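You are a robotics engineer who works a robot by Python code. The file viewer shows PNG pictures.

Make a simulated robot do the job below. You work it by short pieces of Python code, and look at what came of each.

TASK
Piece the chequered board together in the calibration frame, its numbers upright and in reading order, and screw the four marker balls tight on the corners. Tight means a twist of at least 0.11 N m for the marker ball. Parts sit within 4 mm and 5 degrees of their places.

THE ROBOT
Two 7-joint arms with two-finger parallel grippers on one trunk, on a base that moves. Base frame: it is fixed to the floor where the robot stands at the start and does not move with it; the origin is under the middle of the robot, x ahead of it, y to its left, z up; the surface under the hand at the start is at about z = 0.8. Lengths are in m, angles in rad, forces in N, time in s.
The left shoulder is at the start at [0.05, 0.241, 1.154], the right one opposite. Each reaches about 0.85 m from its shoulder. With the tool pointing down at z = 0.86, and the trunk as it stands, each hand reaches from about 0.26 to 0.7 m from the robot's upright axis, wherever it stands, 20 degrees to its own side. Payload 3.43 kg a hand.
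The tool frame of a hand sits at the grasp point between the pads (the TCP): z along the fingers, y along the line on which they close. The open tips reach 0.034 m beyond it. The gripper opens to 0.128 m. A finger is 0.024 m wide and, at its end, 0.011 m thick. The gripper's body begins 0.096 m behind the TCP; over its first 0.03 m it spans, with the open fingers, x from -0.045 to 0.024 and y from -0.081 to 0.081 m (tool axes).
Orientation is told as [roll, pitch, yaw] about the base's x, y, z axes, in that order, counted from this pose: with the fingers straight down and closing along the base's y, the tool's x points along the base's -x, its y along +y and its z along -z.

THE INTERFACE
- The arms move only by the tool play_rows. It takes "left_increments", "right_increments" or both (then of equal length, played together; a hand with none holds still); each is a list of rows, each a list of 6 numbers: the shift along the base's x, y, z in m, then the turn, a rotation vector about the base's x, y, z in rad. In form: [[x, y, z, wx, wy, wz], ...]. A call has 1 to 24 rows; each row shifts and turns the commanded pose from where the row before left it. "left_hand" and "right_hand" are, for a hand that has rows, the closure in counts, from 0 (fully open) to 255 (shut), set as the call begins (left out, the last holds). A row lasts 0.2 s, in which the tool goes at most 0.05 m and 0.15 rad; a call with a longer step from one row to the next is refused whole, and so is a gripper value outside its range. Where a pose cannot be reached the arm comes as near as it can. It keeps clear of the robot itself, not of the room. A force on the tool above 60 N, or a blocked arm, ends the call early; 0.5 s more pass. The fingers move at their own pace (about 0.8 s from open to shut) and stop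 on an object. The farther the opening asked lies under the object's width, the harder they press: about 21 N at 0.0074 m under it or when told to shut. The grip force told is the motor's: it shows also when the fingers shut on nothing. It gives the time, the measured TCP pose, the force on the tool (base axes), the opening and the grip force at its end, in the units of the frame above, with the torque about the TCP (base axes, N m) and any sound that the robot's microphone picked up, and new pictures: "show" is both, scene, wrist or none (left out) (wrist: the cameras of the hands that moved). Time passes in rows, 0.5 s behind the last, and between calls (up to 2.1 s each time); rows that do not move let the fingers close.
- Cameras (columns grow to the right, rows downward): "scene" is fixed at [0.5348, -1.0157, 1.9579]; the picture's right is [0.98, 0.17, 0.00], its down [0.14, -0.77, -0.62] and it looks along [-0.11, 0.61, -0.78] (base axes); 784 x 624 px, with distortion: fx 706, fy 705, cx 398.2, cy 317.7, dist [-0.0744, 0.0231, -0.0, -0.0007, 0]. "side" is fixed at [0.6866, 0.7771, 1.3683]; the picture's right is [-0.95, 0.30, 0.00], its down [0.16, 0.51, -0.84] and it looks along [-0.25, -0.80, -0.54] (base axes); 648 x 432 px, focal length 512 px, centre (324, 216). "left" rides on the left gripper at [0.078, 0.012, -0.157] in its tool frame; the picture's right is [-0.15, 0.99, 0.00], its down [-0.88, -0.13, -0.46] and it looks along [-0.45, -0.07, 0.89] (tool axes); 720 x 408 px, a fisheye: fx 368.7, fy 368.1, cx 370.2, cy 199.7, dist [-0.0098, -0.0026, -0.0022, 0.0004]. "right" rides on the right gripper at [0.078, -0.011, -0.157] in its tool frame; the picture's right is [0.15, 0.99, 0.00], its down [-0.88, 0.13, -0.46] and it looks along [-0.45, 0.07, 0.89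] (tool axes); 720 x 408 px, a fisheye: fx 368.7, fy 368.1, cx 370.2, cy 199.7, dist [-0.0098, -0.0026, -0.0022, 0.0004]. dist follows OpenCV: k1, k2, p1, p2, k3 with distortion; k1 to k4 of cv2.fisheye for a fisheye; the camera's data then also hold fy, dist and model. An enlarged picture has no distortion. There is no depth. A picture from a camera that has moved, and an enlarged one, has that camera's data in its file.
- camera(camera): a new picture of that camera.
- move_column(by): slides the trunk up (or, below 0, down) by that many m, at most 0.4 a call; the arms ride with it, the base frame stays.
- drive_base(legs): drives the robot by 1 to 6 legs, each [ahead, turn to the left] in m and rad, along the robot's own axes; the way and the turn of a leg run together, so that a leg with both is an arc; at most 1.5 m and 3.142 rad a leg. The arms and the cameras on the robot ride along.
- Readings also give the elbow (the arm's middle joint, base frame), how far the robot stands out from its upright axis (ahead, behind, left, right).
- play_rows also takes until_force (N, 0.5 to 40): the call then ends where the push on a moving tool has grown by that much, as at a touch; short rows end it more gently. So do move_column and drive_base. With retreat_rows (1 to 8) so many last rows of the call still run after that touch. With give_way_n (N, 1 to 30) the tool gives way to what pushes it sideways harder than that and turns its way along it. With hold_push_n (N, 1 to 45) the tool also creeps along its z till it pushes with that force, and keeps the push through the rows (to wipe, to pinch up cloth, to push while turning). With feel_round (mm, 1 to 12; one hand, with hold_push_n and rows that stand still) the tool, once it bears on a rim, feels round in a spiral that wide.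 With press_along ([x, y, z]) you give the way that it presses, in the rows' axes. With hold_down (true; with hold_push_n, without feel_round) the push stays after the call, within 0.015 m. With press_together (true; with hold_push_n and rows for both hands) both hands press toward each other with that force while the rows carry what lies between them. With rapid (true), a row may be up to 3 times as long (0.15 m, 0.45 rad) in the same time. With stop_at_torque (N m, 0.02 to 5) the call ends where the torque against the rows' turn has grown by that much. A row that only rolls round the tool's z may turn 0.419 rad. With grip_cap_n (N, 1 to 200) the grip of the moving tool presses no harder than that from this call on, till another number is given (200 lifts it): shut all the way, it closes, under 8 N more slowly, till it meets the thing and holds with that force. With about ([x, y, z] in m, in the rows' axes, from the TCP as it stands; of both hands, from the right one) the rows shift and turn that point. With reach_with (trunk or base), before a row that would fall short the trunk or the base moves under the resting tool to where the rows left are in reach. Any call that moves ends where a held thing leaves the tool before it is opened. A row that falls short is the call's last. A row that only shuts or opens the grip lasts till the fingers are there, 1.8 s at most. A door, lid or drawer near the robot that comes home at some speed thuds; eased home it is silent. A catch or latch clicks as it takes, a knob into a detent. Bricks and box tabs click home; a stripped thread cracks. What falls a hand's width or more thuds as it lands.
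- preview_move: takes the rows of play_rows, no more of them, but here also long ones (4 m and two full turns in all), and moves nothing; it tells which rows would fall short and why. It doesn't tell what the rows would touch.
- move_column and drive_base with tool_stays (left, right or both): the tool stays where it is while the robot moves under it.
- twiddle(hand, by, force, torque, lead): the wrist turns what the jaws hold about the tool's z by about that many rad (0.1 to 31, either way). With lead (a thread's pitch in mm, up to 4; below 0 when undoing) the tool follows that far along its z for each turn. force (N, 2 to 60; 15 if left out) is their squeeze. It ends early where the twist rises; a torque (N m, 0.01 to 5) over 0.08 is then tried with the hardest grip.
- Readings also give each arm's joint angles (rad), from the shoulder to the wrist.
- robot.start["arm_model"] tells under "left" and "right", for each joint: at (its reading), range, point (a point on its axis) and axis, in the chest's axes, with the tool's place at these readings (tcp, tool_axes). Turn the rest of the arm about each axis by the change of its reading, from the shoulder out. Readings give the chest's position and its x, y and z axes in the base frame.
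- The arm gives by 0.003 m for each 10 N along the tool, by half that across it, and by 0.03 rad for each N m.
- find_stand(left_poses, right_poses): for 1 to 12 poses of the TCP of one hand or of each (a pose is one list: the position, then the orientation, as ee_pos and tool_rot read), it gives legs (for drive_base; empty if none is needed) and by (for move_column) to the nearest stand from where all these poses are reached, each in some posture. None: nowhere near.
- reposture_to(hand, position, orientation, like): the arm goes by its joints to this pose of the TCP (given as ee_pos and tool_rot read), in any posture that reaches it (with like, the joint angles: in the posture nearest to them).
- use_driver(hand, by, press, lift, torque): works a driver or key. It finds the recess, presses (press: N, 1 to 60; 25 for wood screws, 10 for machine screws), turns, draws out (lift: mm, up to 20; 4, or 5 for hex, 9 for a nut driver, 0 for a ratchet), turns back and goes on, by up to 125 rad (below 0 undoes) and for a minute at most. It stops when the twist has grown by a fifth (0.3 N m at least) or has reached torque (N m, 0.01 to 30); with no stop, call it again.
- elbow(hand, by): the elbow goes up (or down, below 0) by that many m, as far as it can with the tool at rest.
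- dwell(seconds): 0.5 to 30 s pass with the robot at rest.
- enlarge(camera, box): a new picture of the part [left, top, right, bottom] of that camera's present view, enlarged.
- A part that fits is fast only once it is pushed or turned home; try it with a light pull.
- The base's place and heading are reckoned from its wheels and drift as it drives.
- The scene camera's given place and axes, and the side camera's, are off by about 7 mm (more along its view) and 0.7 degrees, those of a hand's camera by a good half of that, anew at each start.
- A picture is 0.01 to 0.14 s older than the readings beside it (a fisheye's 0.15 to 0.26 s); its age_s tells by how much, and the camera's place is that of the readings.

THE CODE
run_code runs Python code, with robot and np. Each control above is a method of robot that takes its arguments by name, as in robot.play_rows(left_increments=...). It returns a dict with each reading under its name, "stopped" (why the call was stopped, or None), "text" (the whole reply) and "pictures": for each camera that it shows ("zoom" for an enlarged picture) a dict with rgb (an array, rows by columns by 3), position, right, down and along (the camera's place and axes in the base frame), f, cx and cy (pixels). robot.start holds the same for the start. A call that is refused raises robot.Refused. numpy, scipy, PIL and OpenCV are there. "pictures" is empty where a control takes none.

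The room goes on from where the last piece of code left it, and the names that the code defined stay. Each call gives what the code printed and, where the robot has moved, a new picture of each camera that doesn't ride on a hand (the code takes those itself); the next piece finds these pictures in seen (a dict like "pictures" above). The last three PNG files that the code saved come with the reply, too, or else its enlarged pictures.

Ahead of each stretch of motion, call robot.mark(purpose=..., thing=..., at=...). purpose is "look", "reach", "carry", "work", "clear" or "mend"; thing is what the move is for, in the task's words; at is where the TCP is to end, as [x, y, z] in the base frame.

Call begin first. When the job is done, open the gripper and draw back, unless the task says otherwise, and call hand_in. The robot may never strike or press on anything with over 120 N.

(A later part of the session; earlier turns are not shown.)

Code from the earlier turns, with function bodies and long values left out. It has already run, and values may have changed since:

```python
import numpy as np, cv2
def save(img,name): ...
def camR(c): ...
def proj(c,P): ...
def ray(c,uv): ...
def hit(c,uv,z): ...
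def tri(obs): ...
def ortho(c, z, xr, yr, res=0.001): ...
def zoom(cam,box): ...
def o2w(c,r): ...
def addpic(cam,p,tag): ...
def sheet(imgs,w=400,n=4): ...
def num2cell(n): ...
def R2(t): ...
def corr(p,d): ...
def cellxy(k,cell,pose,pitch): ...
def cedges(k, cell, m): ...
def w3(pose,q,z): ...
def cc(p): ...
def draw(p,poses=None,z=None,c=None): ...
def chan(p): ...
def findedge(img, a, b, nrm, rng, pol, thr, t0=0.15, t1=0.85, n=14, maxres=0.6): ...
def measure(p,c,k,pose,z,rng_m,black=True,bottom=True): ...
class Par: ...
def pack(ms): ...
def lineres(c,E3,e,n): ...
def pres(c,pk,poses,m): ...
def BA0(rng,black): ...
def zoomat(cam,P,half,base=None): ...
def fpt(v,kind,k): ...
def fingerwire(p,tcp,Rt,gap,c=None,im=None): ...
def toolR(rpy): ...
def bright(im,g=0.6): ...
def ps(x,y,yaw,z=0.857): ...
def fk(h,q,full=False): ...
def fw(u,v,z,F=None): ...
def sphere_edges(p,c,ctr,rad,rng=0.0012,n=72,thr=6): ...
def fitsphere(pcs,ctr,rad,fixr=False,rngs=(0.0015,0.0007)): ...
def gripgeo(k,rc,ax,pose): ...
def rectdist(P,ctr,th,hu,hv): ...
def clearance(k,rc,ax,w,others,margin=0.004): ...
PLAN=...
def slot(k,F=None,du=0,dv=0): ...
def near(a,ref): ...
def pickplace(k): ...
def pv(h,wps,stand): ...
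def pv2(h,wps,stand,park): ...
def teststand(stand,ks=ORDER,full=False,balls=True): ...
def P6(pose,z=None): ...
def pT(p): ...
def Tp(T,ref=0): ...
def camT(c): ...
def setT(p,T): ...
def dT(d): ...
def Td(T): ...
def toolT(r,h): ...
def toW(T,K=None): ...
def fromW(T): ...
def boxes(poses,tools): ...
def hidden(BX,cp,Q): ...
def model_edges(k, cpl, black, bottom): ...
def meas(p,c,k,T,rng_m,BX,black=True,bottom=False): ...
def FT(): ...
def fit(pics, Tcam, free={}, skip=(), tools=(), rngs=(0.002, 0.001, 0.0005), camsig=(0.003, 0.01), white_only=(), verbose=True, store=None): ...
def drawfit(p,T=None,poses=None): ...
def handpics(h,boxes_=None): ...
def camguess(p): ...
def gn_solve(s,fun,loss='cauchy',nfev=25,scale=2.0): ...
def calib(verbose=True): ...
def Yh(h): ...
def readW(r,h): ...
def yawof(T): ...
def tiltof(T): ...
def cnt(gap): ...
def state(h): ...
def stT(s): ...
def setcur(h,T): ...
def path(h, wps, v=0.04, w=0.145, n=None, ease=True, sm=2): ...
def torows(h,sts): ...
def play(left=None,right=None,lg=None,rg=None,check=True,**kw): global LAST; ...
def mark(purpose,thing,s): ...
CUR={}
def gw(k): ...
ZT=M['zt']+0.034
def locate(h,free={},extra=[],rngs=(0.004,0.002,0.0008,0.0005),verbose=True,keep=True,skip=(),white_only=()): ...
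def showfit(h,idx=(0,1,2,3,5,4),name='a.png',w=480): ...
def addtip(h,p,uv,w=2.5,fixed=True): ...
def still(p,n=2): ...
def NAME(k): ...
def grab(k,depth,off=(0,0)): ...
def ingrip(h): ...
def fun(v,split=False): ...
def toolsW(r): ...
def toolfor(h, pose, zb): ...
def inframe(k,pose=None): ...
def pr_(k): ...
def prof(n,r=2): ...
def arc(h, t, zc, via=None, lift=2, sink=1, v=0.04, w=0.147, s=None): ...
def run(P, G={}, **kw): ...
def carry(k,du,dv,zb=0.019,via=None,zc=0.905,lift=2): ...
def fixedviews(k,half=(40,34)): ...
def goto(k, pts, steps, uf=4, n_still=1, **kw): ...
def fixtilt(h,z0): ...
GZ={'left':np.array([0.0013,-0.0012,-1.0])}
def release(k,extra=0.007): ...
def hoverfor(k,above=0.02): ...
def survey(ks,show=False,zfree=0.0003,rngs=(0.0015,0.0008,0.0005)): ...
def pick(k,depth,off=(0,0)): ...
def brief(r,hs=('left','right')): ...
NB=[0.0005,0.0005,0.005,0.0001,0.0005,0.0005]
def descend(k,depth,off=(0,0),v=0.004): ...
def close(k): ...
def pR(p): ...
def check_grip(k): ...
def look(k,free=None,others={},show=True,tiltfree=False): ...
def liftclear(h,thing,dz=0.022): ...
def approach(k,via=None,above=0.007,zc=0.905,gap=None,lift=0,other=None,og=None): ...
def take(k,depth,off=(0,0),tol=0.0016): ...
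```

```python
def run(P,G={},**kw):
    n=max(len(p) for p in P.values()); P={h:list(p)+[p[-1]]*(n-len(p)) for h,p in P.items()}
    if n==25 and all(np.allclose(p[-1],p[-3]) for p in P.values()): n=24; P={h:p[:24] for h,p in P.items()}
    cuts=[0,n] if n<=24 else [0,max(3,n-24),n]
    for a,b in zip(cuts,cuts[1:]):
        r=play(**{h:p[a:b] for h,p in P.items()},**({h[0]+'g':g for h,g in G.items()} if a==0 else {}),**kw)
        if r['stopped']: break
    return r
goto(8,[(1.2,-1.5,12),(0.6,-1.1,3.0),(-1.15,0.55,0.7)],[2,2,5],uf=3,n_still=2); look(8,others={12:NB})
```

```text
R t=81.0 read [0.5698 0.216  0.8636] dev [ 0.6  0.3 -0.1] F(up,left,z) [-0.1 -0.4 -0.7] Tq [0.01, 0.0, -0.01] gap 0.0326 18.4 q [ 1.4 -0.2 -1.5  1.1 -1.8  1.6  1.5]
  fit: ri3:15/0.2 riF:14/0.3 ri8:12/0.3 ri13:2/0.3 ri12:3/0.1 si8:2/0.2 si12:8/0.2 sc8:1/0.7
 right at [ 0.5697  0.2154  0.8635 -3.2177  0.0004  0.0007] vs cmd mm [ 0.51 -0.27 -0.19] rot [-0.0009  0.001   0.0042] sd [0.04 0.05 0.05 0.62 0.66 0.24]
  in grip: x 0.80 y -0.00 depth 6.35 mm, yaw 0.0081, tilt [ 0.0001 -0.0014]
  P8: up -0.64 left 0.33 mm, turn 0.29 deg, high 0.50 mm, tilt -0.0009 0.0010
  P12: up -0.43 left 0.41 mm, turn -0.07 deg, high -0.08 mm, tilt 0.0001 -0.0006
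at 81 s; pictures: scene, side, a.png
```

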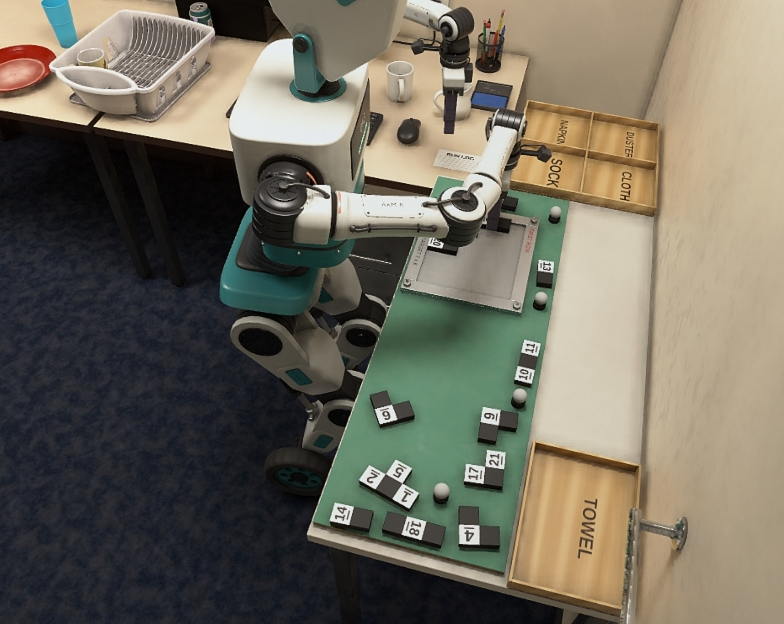

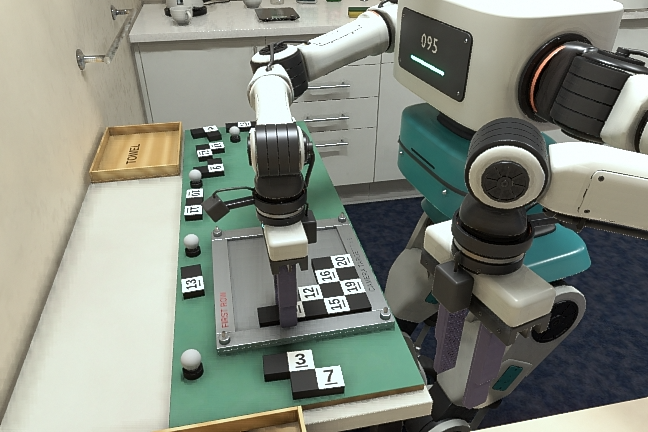

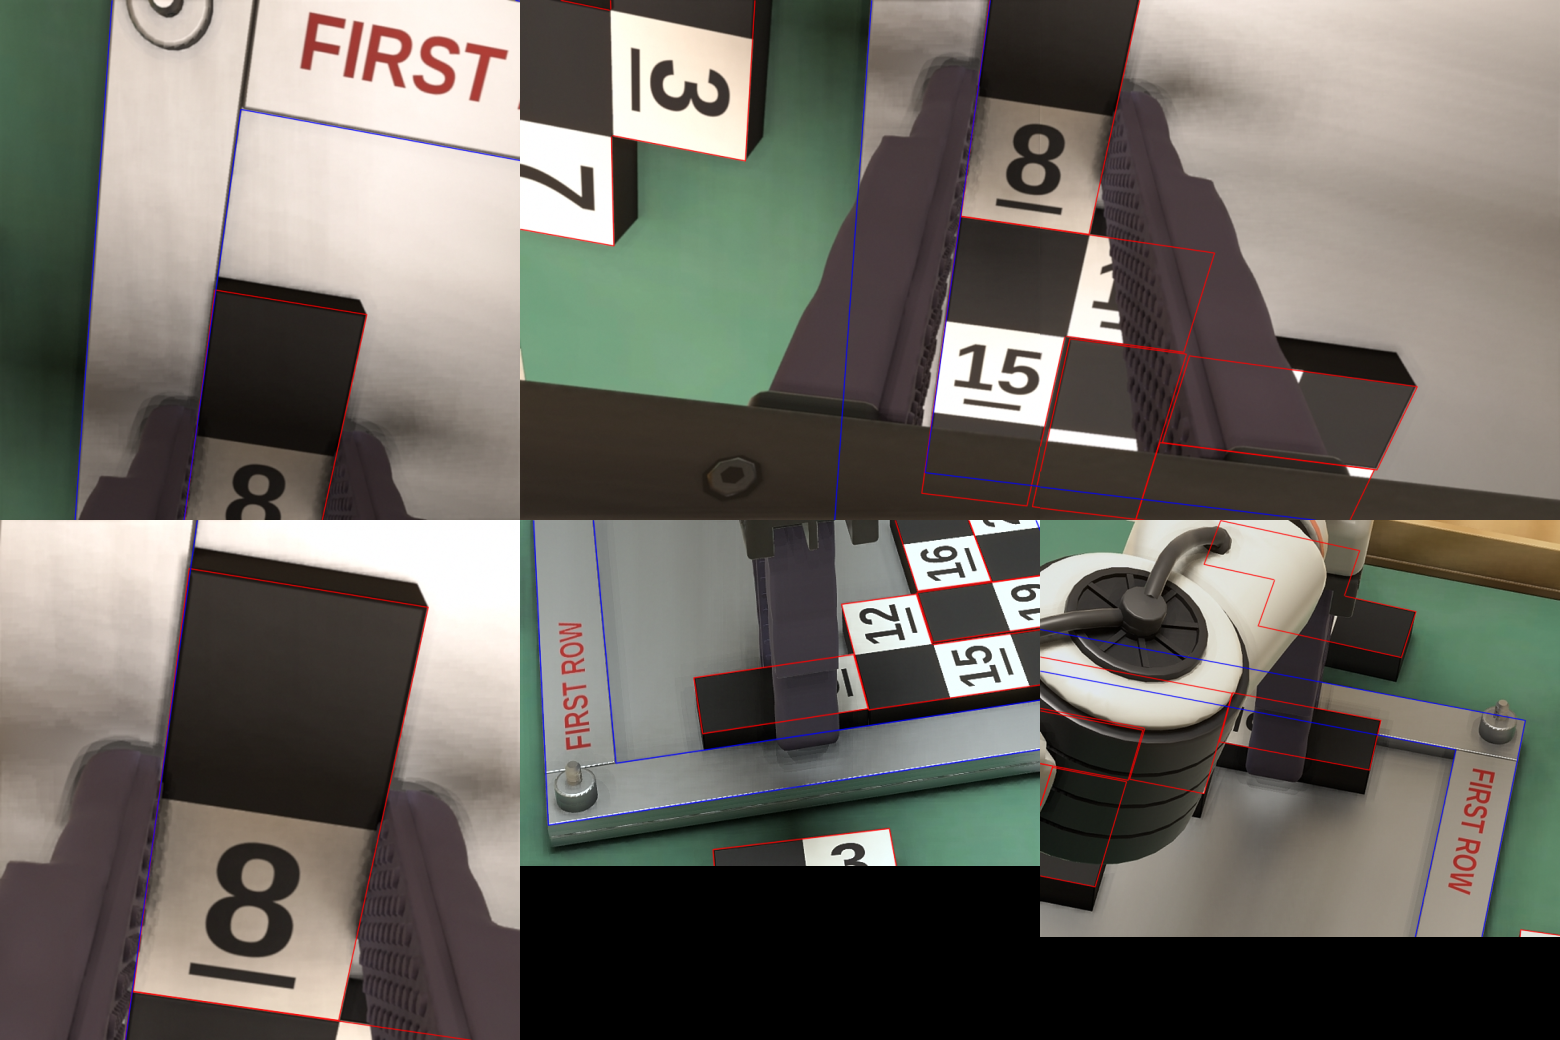

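```python
def reach_grip(k,depth,via=None,gap=0.012,lift=2,zc=0.905,off=(0,0),other=None,og=None):
    h=PLAN[k][0]; t=hoverfor(k,-depth); t[:2]+=off; mark('reach',NAME(k),t)
    Pp={h:still(arc(h,t,zc,via=via,lift=lift,sink=2,v=0.044),3)}; G={h:gw(k)+gap}
    if other is not None:
        o='left' if h=='right' else 'right'; Pp[o]=other
        if og is not None: G[o]=og
    return run(Pp,G)
release(8)
reach_grip(17,0.0058,via=(0.60,-0.11))
survey([8,12]); check_grip(17)
```

```text
R t=81.8 read [0.5698 0.216  0.8637] dev [0.1 0.5 0.2] F(up,left,z) [ 0.4  1.1 -0.1] Tq [0.02, 0.02, -0.04] gap 0.0409 0.1 q [ 1.4 -0.2 -1.5  1.1 -1.8  1.6  1.5]
 R t=86.7 read [ 0.607  -0.4269  0.853 ] dev [-3.   2.2 -2.5] F(up,left,z) [ 0.8 -0.1 -0.2] Tq [-0.01, 0.03, 0.01] gap 0.0795 0.0 q [ 1.2  1.3 -1.3  1.5 -1.7  1.5  1.8]
  fit: si8:8/0.2 si12:18/0.2 sc8:10/0.2 sc12:22/0.2
  P8: up -0.53 left -0.11 mm, turn -0.20 deg, high -0.07 mm, tilt 0.0001 0.0005
  P12: up -0.45 left 0.40 mm, turn -0.04 deg, high -0.05 mm, tilt 0.0003 -0.0008
  fit: ri17:23/0.2 ri4:5/0.2 ri1:9/0.1 ri18:3/0.1
 right at [ 0.6076 -0.4272  0.8534 -4.7087  0.0007  0.0002] vs cmd mm [-2.33  1.89 -2.12] rot [ 0.0007  0.0002 -0.0054] sd [0.04 0.02 0.05 0.42 0.69 0.21]
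  in grip: x 1.92 y -2.33 depth 7.92 mm, yaw -0.0054, tilt [-0.0007  0.0002]
at 87 s; pictures: scene, side, a.png
```

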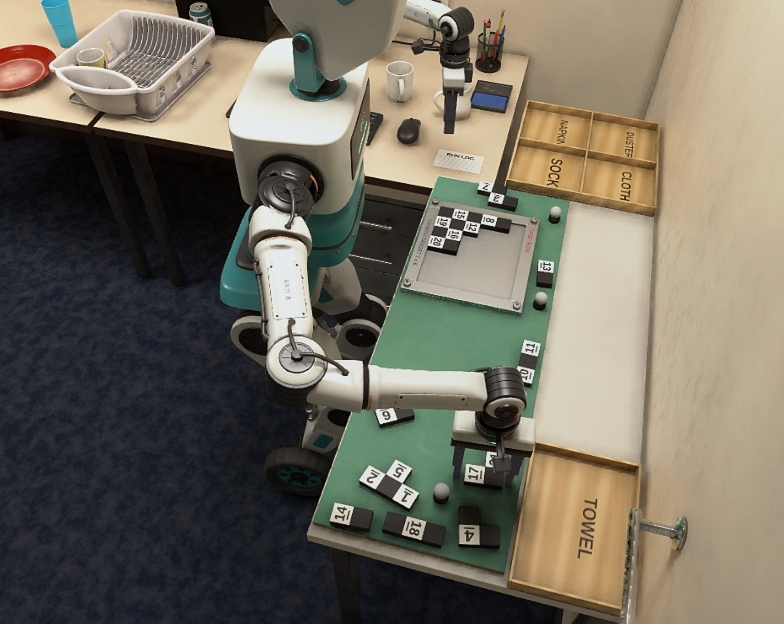

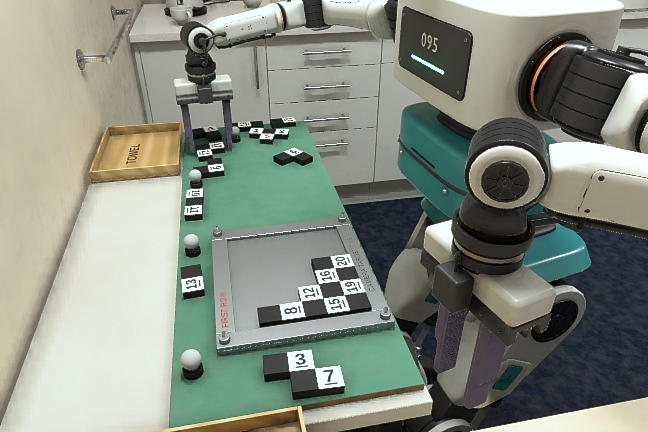

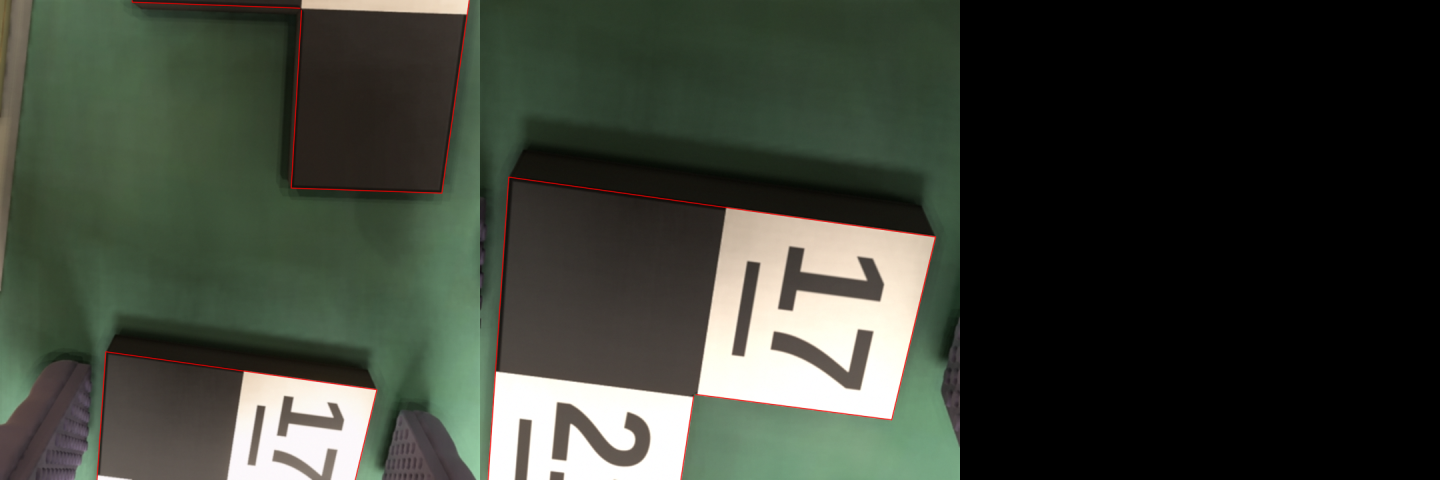

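```python
if close(17):
    run({'right':still(carry(17,0.0015,-0.0026,zb=0.019,via=(0.55,-0.17)),2)}); look(17)
```

```text
R t=87.7 read [ 0.607  -0.4268  0.8531] dev [-0.6  0.4 -0.3] F(up,left,z) [-0.8  1.  -0.2] Tq [0.02, 0.0, 0.03] gap 0.0667 19.2 q [ 1.2  1.3 -1.3  1.5 -1.7  1.5  1.8]
  fit: ri4:5/0.2 ri17:15/0.2 ri1:9/0.2 ri18:3/0.1 si17:8/0.2 sc17:4/0.1
 right at [ 0.6076 -0.427   0.8534 -4.7087  0.0012  0.0005] vs cmd mm [0.04 0.19 0.01] rot [0.0005 0.0003 0.0001] sd [0.04 0.03 0.06 0.49 0.7  0.25]
  in grip: x 1.69 y 0.10 depth 7.91 mm, yaw 0.0064, tilt [-0.0013  0.0002]
 R t=89.0 read [ 0.6041 -0.3899  0.9072] dev [ 3.1 -0.2  2.2] F(up,left,z) [-0.1 -0.4 -0.7] Tq [-0.03, 0.01, -0.01] gap 0.0667 19.2 q [ 1.3  1.3 -1.3  1.6 -1.6  1.6  1.7]
 R t=93.9 read [0.4666 0.0824 0.8819] dev [ 1.9 -0.7  1.4] F(up,left,z) [-0.1  0.1  0.2] Tq [-0.02, 0.02, 0.01] gap 0.0667 18.7 q [ 1.4  0.2 -1.5  2.  -1.7  1.7  0.3]
  fit: riF:10/0.2 ri16:4/0.4 ri17:13/0.3 ri19:1/0.9 ri20:3/0.2 ri8:1/0.5 ri12:4/0.1 si17:7/0.4 sc17:1/0.3
 right at [ 0.466   0.0816  0.8819 -1.6493  0.0016  0.0031] vs cmd mm [ 1.4  -1.54  1.44] rot [0.0029 0.0031 0.0044] sd [0.05 0.06 0.08 1.03 0.86 0.36]
  in grip: x 1.58 y 0.10 depth 7.69 mm, yaw 0.0066, tilt [-0.0013  0.0002]
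  P17: up 2.99 left -4.07 mm, turn 0.24 deg, high 20.21 mm, tilt 0.0029 0.0031
at 94 s; pictures: scene, side, a.png
```

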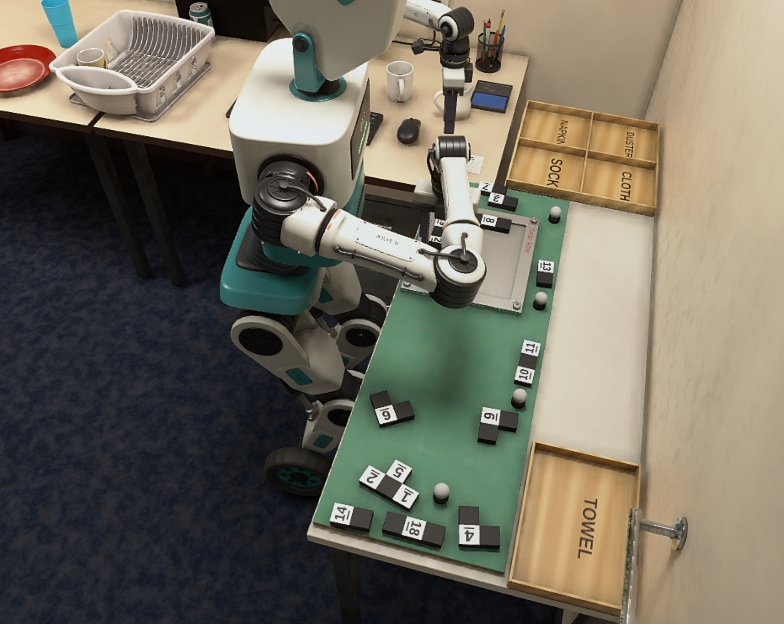

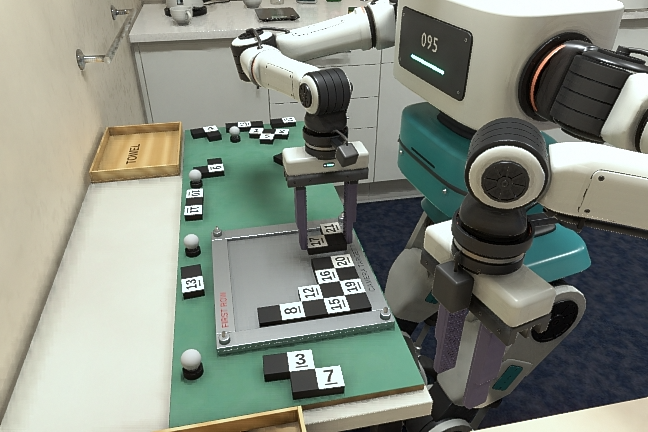

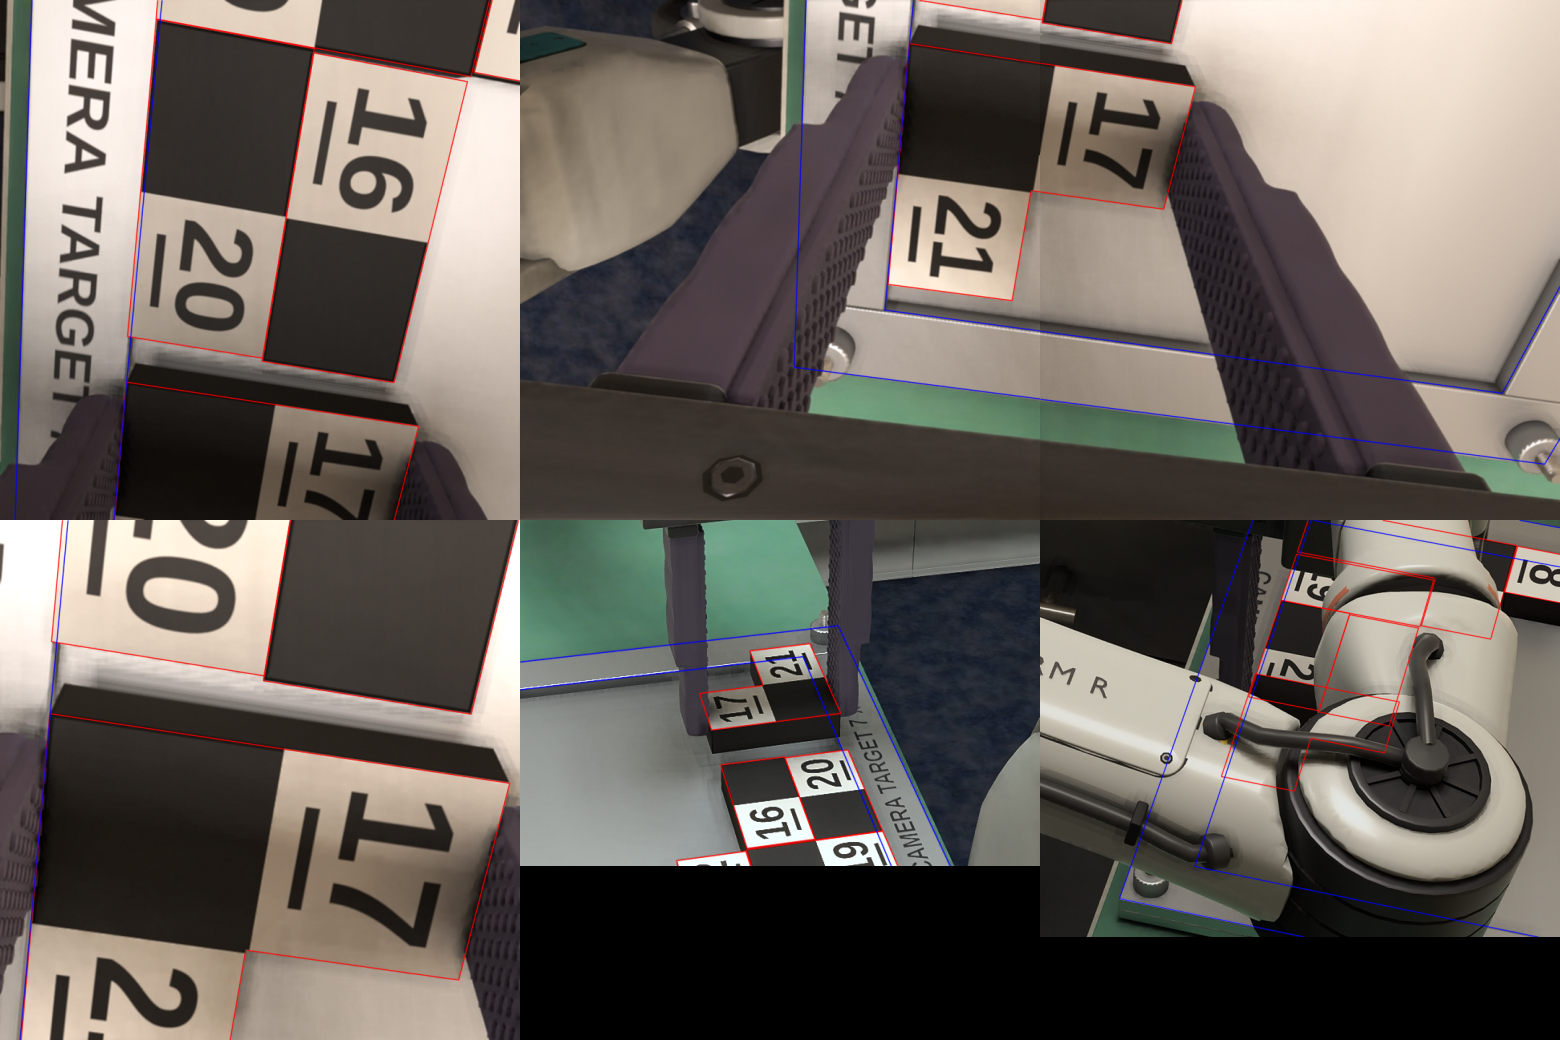

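```python
goto(17,[(1.6,-2.6,12),(1.0,-1.8,3.5),(-0.5,1.1,1.2)],[2,2,6],uf=3,n_still=2); look(17,others={16:NB,20:NB,19:NB})
```

```text
R t=96.5 read [0.4645 0.0884 0.8627] dev [ 1.5  1.3 -0.2] F(up,left,z) [ 0.9 -0.5  0.4] Tq [-0.02, -0.01, 0.01] gap 0.0667 18.9 q [ 1.3  0.2 -1.6  2.  -1.8  1.6  0.3]
  fit: riF:8/0.0 ri16:5/0.3 ri17:15/0.3 ri19:1/0.0 ri20:7/0.2 ri8:1/0.6 ri12:4/0.1 si16:4/0.2 si17:7/0.2 si19:4/0.1 si20:4/0.2 sc17:1/0.2 sc20:2/0.2
 right at [ 0.4638  0.0871  0.8633 -1.651  -0.0031 -0.0015] vs cmd mm [0.82 0.06 0.38] rot [-0.0018 -0.0015  0.0026] sd [0.05 0.05 0.06 1.02 0.84 0.4 ]
  in grip: x 1.59 y 0.10 depth 7.68 mm, yaw 0.0061, tilt [-0.0013  0.0002]
  P17: up 0.39 left 1.19 mm, turn 0.17 deg, high 1.57 mm, tilt -0.0018 -0.0015
  P16: up -0.93 left 0.72 mm, turn 0.13 deg, high -0.05 mm, tilt -0.0005 0.0000
  P20: up -0.44 left 0.59 mm, turn 0.17 deg, high -0.04 mm, tilt 0.0008 -0.0007
  P19: up -0.46 left 0.05 mm, turn 0.17 deg, high -0.09 mm, tilt -0.0010 -0.0005
at 97 s; pictures: scene, side, a.png
```

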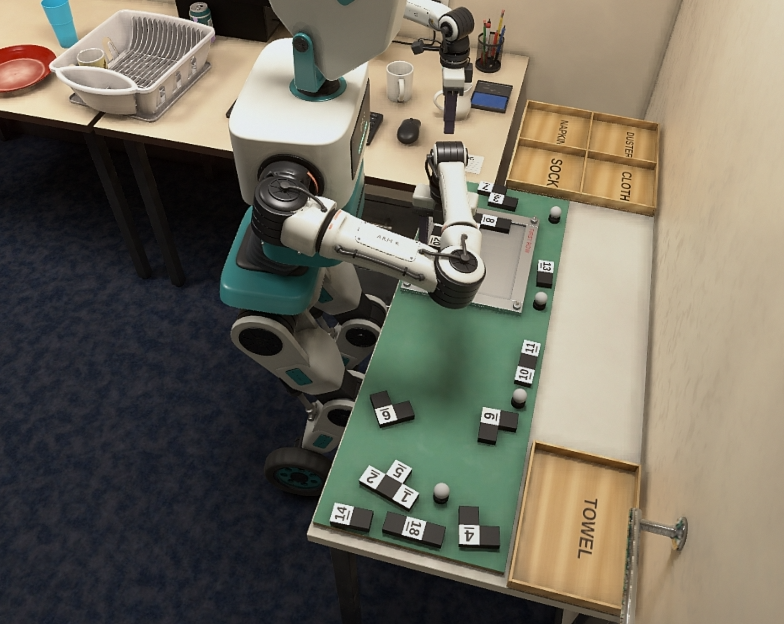

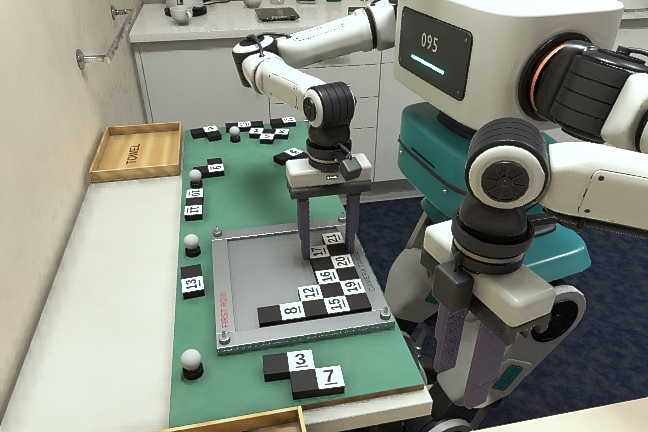

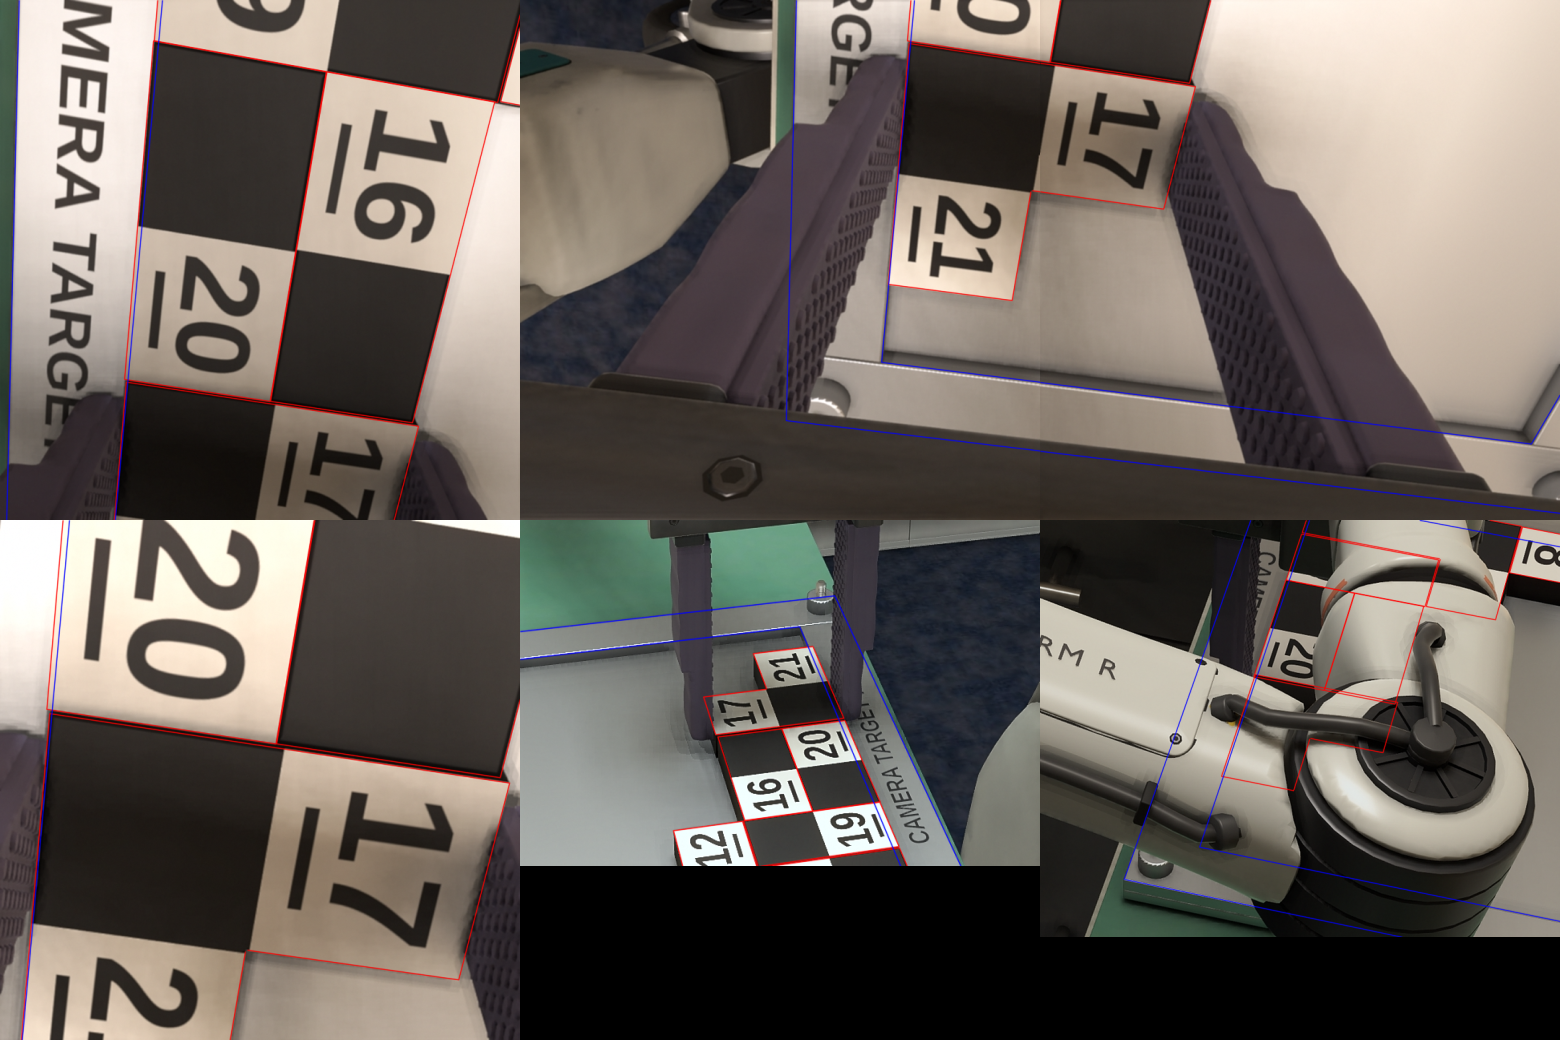

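```python
goto(17,[(-0.55,1.2,0.9)],[3],uf=3,n_still=1)
release(17)
approach(9,via=(0.56,-0.12),lift=2,gap=0.010)
survey([17,16,20,19]); check_grip(9)
```

```text
R t=97.5 read [0.4637 0.0875 0.8619] dev [ 0.8  0.3 -0.7] F(up,left,z) [ 0.4 -0.1  0. ] Tq [0.0, 0.0, 0.01] gap 0.0667 19.3 q [ 1.3  0.2 -1.6  2.  -1.8  1.6  0.3]
 R t=98.3 read [0.4637 0.0875 0.8619] dev [ 0.8  0.3 -0.7] F(up,left,z) [ 0.4 -0.6  0. ] Tq [0.01, 0.03, -0.04] gap 0.0747 0.1 q [ 1.3  0.2 -1.6  2.  -1.8  1.6  0.3]
 R t=102.2 read [ 0.6095 -0.3241  0.869 ] dev [ 0.  -0.9  0.7] F(up,left,z) [ 0.1 -1.2  0.6] Tq [-0.02, 0.01, -0.03] gap 0.0778 0.1 q [ 1.3  1.2 -1.4  1.7 -1.7  1.5  0.6]
  fit: si16:13/0.1 si17:20/0.1 si19:7/0.1 si20:9/0.1 sc16:16/0.3 sc17:24/0.3 sc19:8/0.2 sc20:12/0.3
  P17: up 0.23 left 1.27 mm, turn -0.34 deg, high -0.08 mm, tilt 0.0008 0.0002
  P16: up -0.89 left 0.80 mm, turn 0.15 deg, high -0.05 mm, tilt -0.0001 -0.0001
  P20: up -0.41 left 0.94 mm, turn -0.06 deg, high -0.04 mm, tilt 0.0004 -0.0010
  P19: up -0.45 left 0.35 mm, turn -0.02 deg, high -0.06 mm, tilt -0.0012 -0.0007
  fit: ri9:18/0.2 ri10:5/0.2
 right at [ 0.6081 -0.3226  0.8688 -3.182   0.0003  0.0049] vs cmd mm [-1.41  0.61  0.45] rot [ 0.0002  0.0049 -0.0046] sd [0.07 0.04 0.11 0.96 1.12 0.42]
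  in grip: x 1.63 y 0.55 depth -7.44 mm, yaw -0.0046, tilt [-0.0049 -0.0001]
at 102 s; pictures: scene, side, a.png
```

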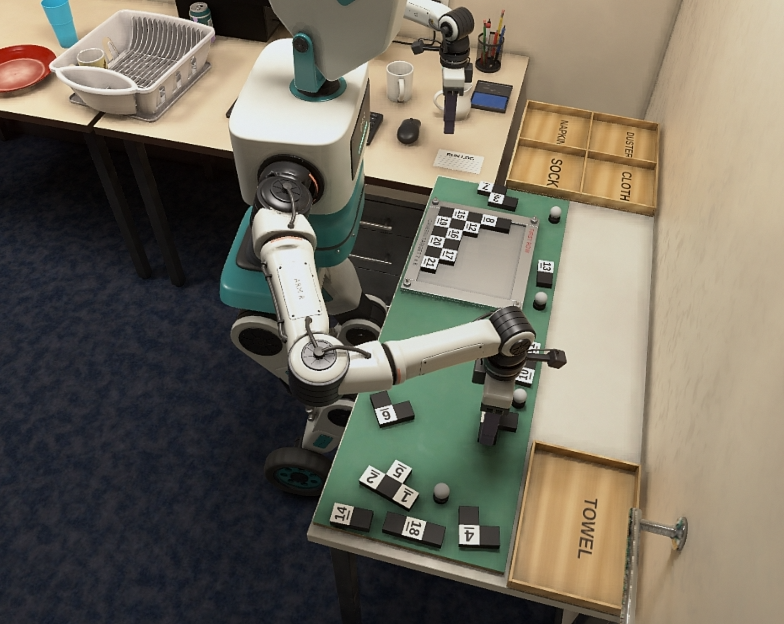

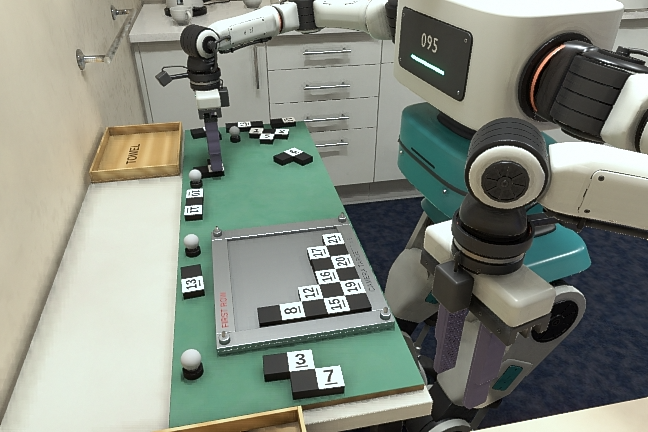

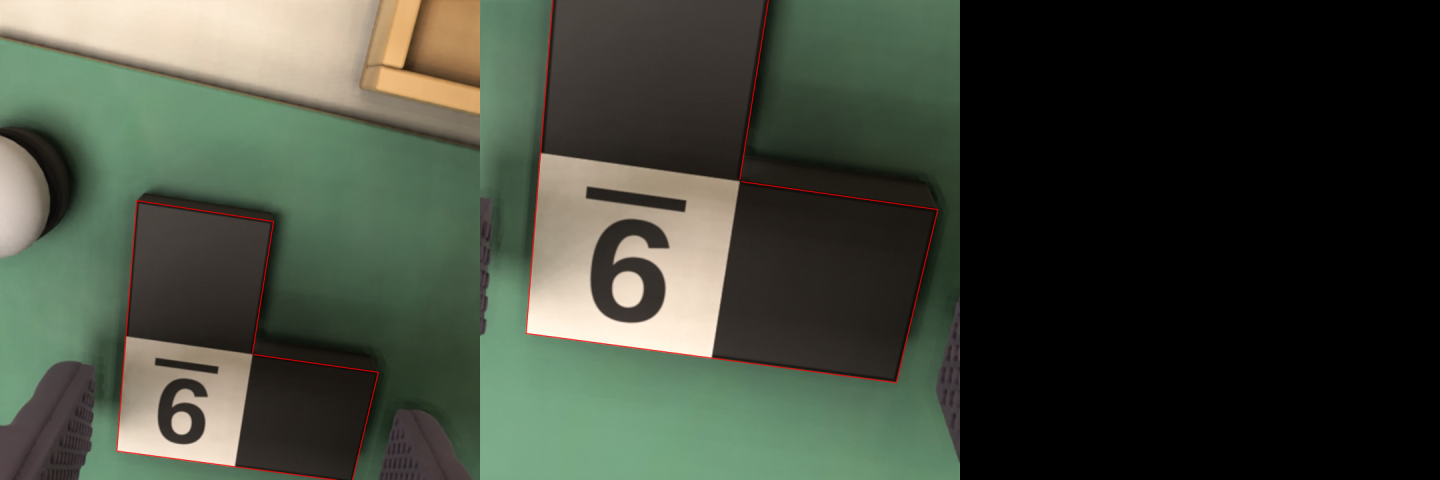

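```python
if take(9,0.0045,tol=0.0012):
    run({'right':still(carry(9,0.0012,-0.0014,zb=0.019,via=(0.565,-0.08)),2)}); look(9,tiltfree=True)
```

```text
R t=103.4 read [ 0.6099 -0.3226  0.8577] dev [0.4 0.7 0.9] F(up,left,z) [-0.8  0.1  0.5] Tq [0.02, 0.0, 0.01] gap 0.0778 0.1 q [ 1.2  1.2 -1.4  1.7 -1.7  1.5  0.6]
 right at [ 0.6094 -0.3233  0.8567 -3.1806  0.0023 -0.0007] vs cmd mm [-0.07 -0.04 -0.15] rot [ 0.0021 -0.0031 -0.0032] sd [0.06 0.03 0.1  0.92 1.12 0.42]
  in grip: x 0.05 y 0.02 depth 4.65 mm, yaw -0.0032, tilt [ 0.0006 -0.0023]
 R t=104.4 read [ 0.61   -0.3227  0.8577] dev [0.6 0.6 1. ] F(up,left,z) [ 0.3  0.4 -0.4] Tq [0.01, 0.01, -0.03] gap 0.0666 19.0 q [ 1.2  1.2 -1.4  1.7 -1.7  1.5  0.6]
  fit: ri9:12/0.2 ri10:5/0.1 si9:3/0.3 sc9:3/0.3
 right at [ 0.6096 -0.3236  0.8567 -3.1806  0.0026 -0.0019] vs cmd mm [ 0.21 -0.34  0.06] rot [ 0.0004 -0.0013  0.0001] sd [0.06 0.08 0.11 0.88 1.1  0.45]
  in grip: x -0.16 y 0.08 depth 4.58 mm, yaw -0.0046, tilt [ 0.0019 -0.0008]
 R t=105.7 read [ 0.6026 -0.2885  0.9047] dev [ 1.5  1.1 -0.3] F(up,left,z) [ 0.1 -0.2 -0.1] Tq [-0.01, 0.03, -0.03] gap 0.0666 19.1 q [ 1.3  1.2 -1.3  1.8 -1.7  1.6  0.5]
 R t=110.5 read [0.5602 0.1637 0.8837] dev [ 3.   0.3 -0.1] F(up,left,z) [-0.1  1.2 -0.4] Tq [0.03, -0.04, -0.02] gap 0.0666 19.3 q [ 1.4 -0.  -1.5  1.4 -1.7  1.6 -1.6]
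  fit: ri9:12/0.3 ri17:6/0.2 ri20:3/0.3 ri8:5/0.2 ri12:12/0.2 ri16:3/0.1 ri19:4/0.2 ri3:13/0.3 riF:9/0.2 si9:1/0.2 sc9:1/0.6
 right at [ 0.5598  0.1636  0.8831 -0.0948  0.0043 -0.0004] vs cmd mm [ 2.55  0.22 -0.68] rot [ 0.0049 -0.0023 -0.001 ] sd [0.04 0.03 0.05 0.36 0.69 0.15]
  seen tilt in grip [-0.0106  0.0086] assumed [ 0.0019 -0.0008]
  in grip: x 0.14 y 0.08 depth 5.25 mm, yaw 0.0014, tilt [-0.0106  0.0086]
  P9: up 3.44 left -0.73 mm, turn -0.40 deg, high 19.13 mm, tilt -0.0032 0.0110
at 111 s; pictures: scene, side, a.png
```

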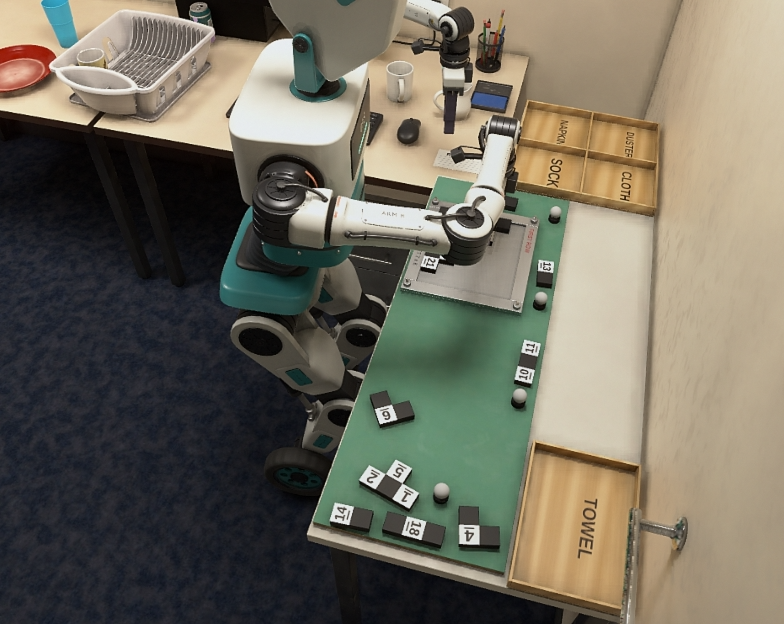

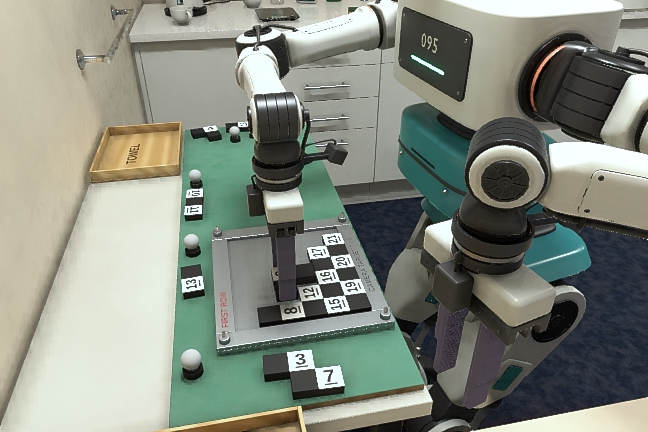

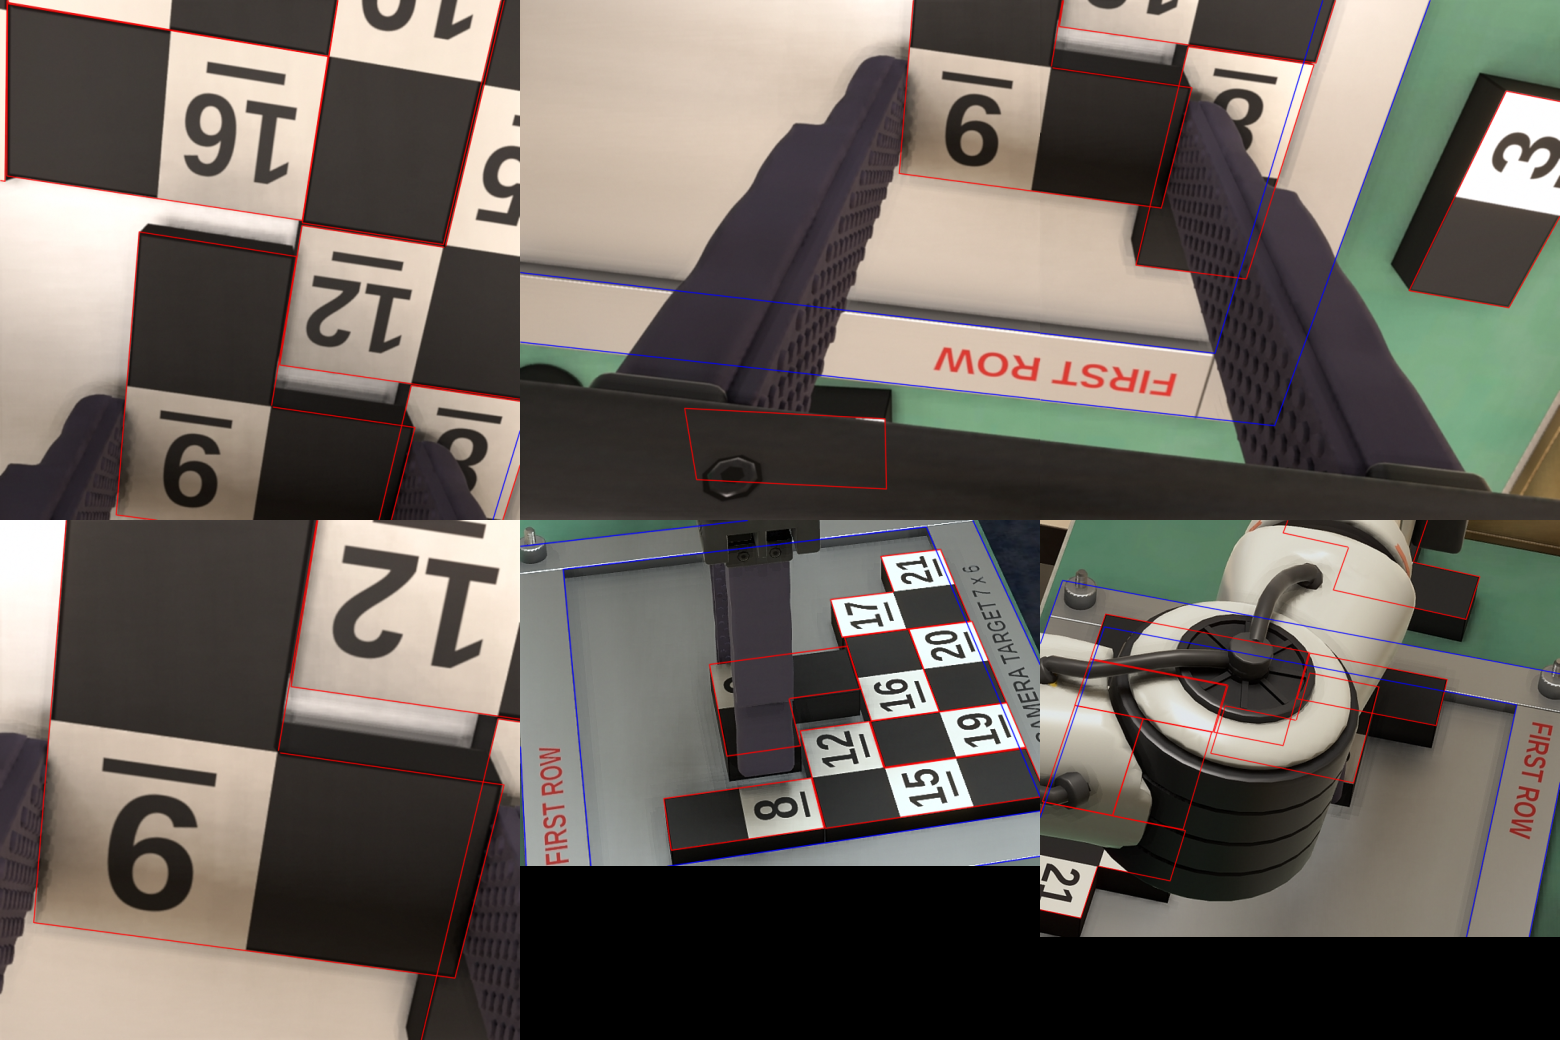

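```python
GZ['right']=np.array([0.0019,-0.0008,-1]); fixtilt('right',GZ['right']); look(9,show=False)
goto(9,[(1.2,-1.3,12.5),(0.6,-0.8,8.0),(-1.2,1.0,6.2)],[2,2,5],uf=3,n_still=2); look(9,others={8:NB,12:NB,16:NB})
```

```text
fit: ri9:12/0.5 ri17:5/0.2 ri20:3/0.2 riF:10/0.3 ri8:5/0.1 ri12:12/0.2 ri16:3/0.0 ri19:4/0.2 ri3:13/0.3 si9:2/1.8 sc9:1/4.1
 right at [ 0.5598  0.1635  0.8831 -0.0949  0.0047 -0.0004] vs cmd mm [-0.01 -0.02 -0.06] rot [ 0.0004 -0.     -0.    ] sd [0.04 0.03 0.06 0.37 0.67 0.15]
  in grip: x -0.10 y 0.09 depth 4.63 mm, yaw -0.0028, tilt [ 0.0019 -0.0008]
  P9: up 3.70 left -0.78 mm, turn -0.16 deg, high 18.26 mm, tilt 0.0053 -0.0024
 R t=112.9 read [0.5549 0.1655 0.8711] dev [-0.2 -0.5  0.2] F(up,left,z) [1.9 0.4 1.1] Tq [0.01, -0.08, -0.06] gap 0.0666 18.9 q [ 1.4 -0.  -1.6  1.4 -1.7  1.6 -1.5]
  fit: ri9:10/0.2 ri17:7/0.3 ri20:3/0.3 ri8:5/0.1 ri12:17/0.3 ri16:4/0.2 ri19:4/0.2 ri3:11/0.4 riF:8/0.3 si9:3/0.7 si8:3/0.2 si12:7/0.2 si16:3/0.1 sc9:1/1.2
 right at [ 0.5549  0.1649  0.8714 -0.0921 -0.001   0.0001] vs cmd mm [-0.25 -1.06  0.48] rot [-0.0004 -0.0019 -0.0001] sd [0.03 0.04 0.05 0.41 0.67 0.15]
  in grip: x -0.14 y 0.08 depth 4.53 mm, yaw -0.0033, tilt [ 0.0019 -0.0008]
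  P9: up -1.25 left -0.09 mm, turn 0.03 deg, high 6.56 mm, tilt -0.0004 -0.0019
  P8: up -0.54 left -0.15 mm, turn -0.20 deg, high -0.07 mm, tilt 0.0001 0.0005
  P12: up -0.66 left 0.36 mm, turn -0.06 deg, high -0.07 mm, tilt 0.0002 -0.0009
  P16: up -0.90 left 0.80 mm, turn 0.16 deg, high -0.03 mm, tilt -0.0001 -0.0001
at 113 s; pictures: scene, side, a.png
```

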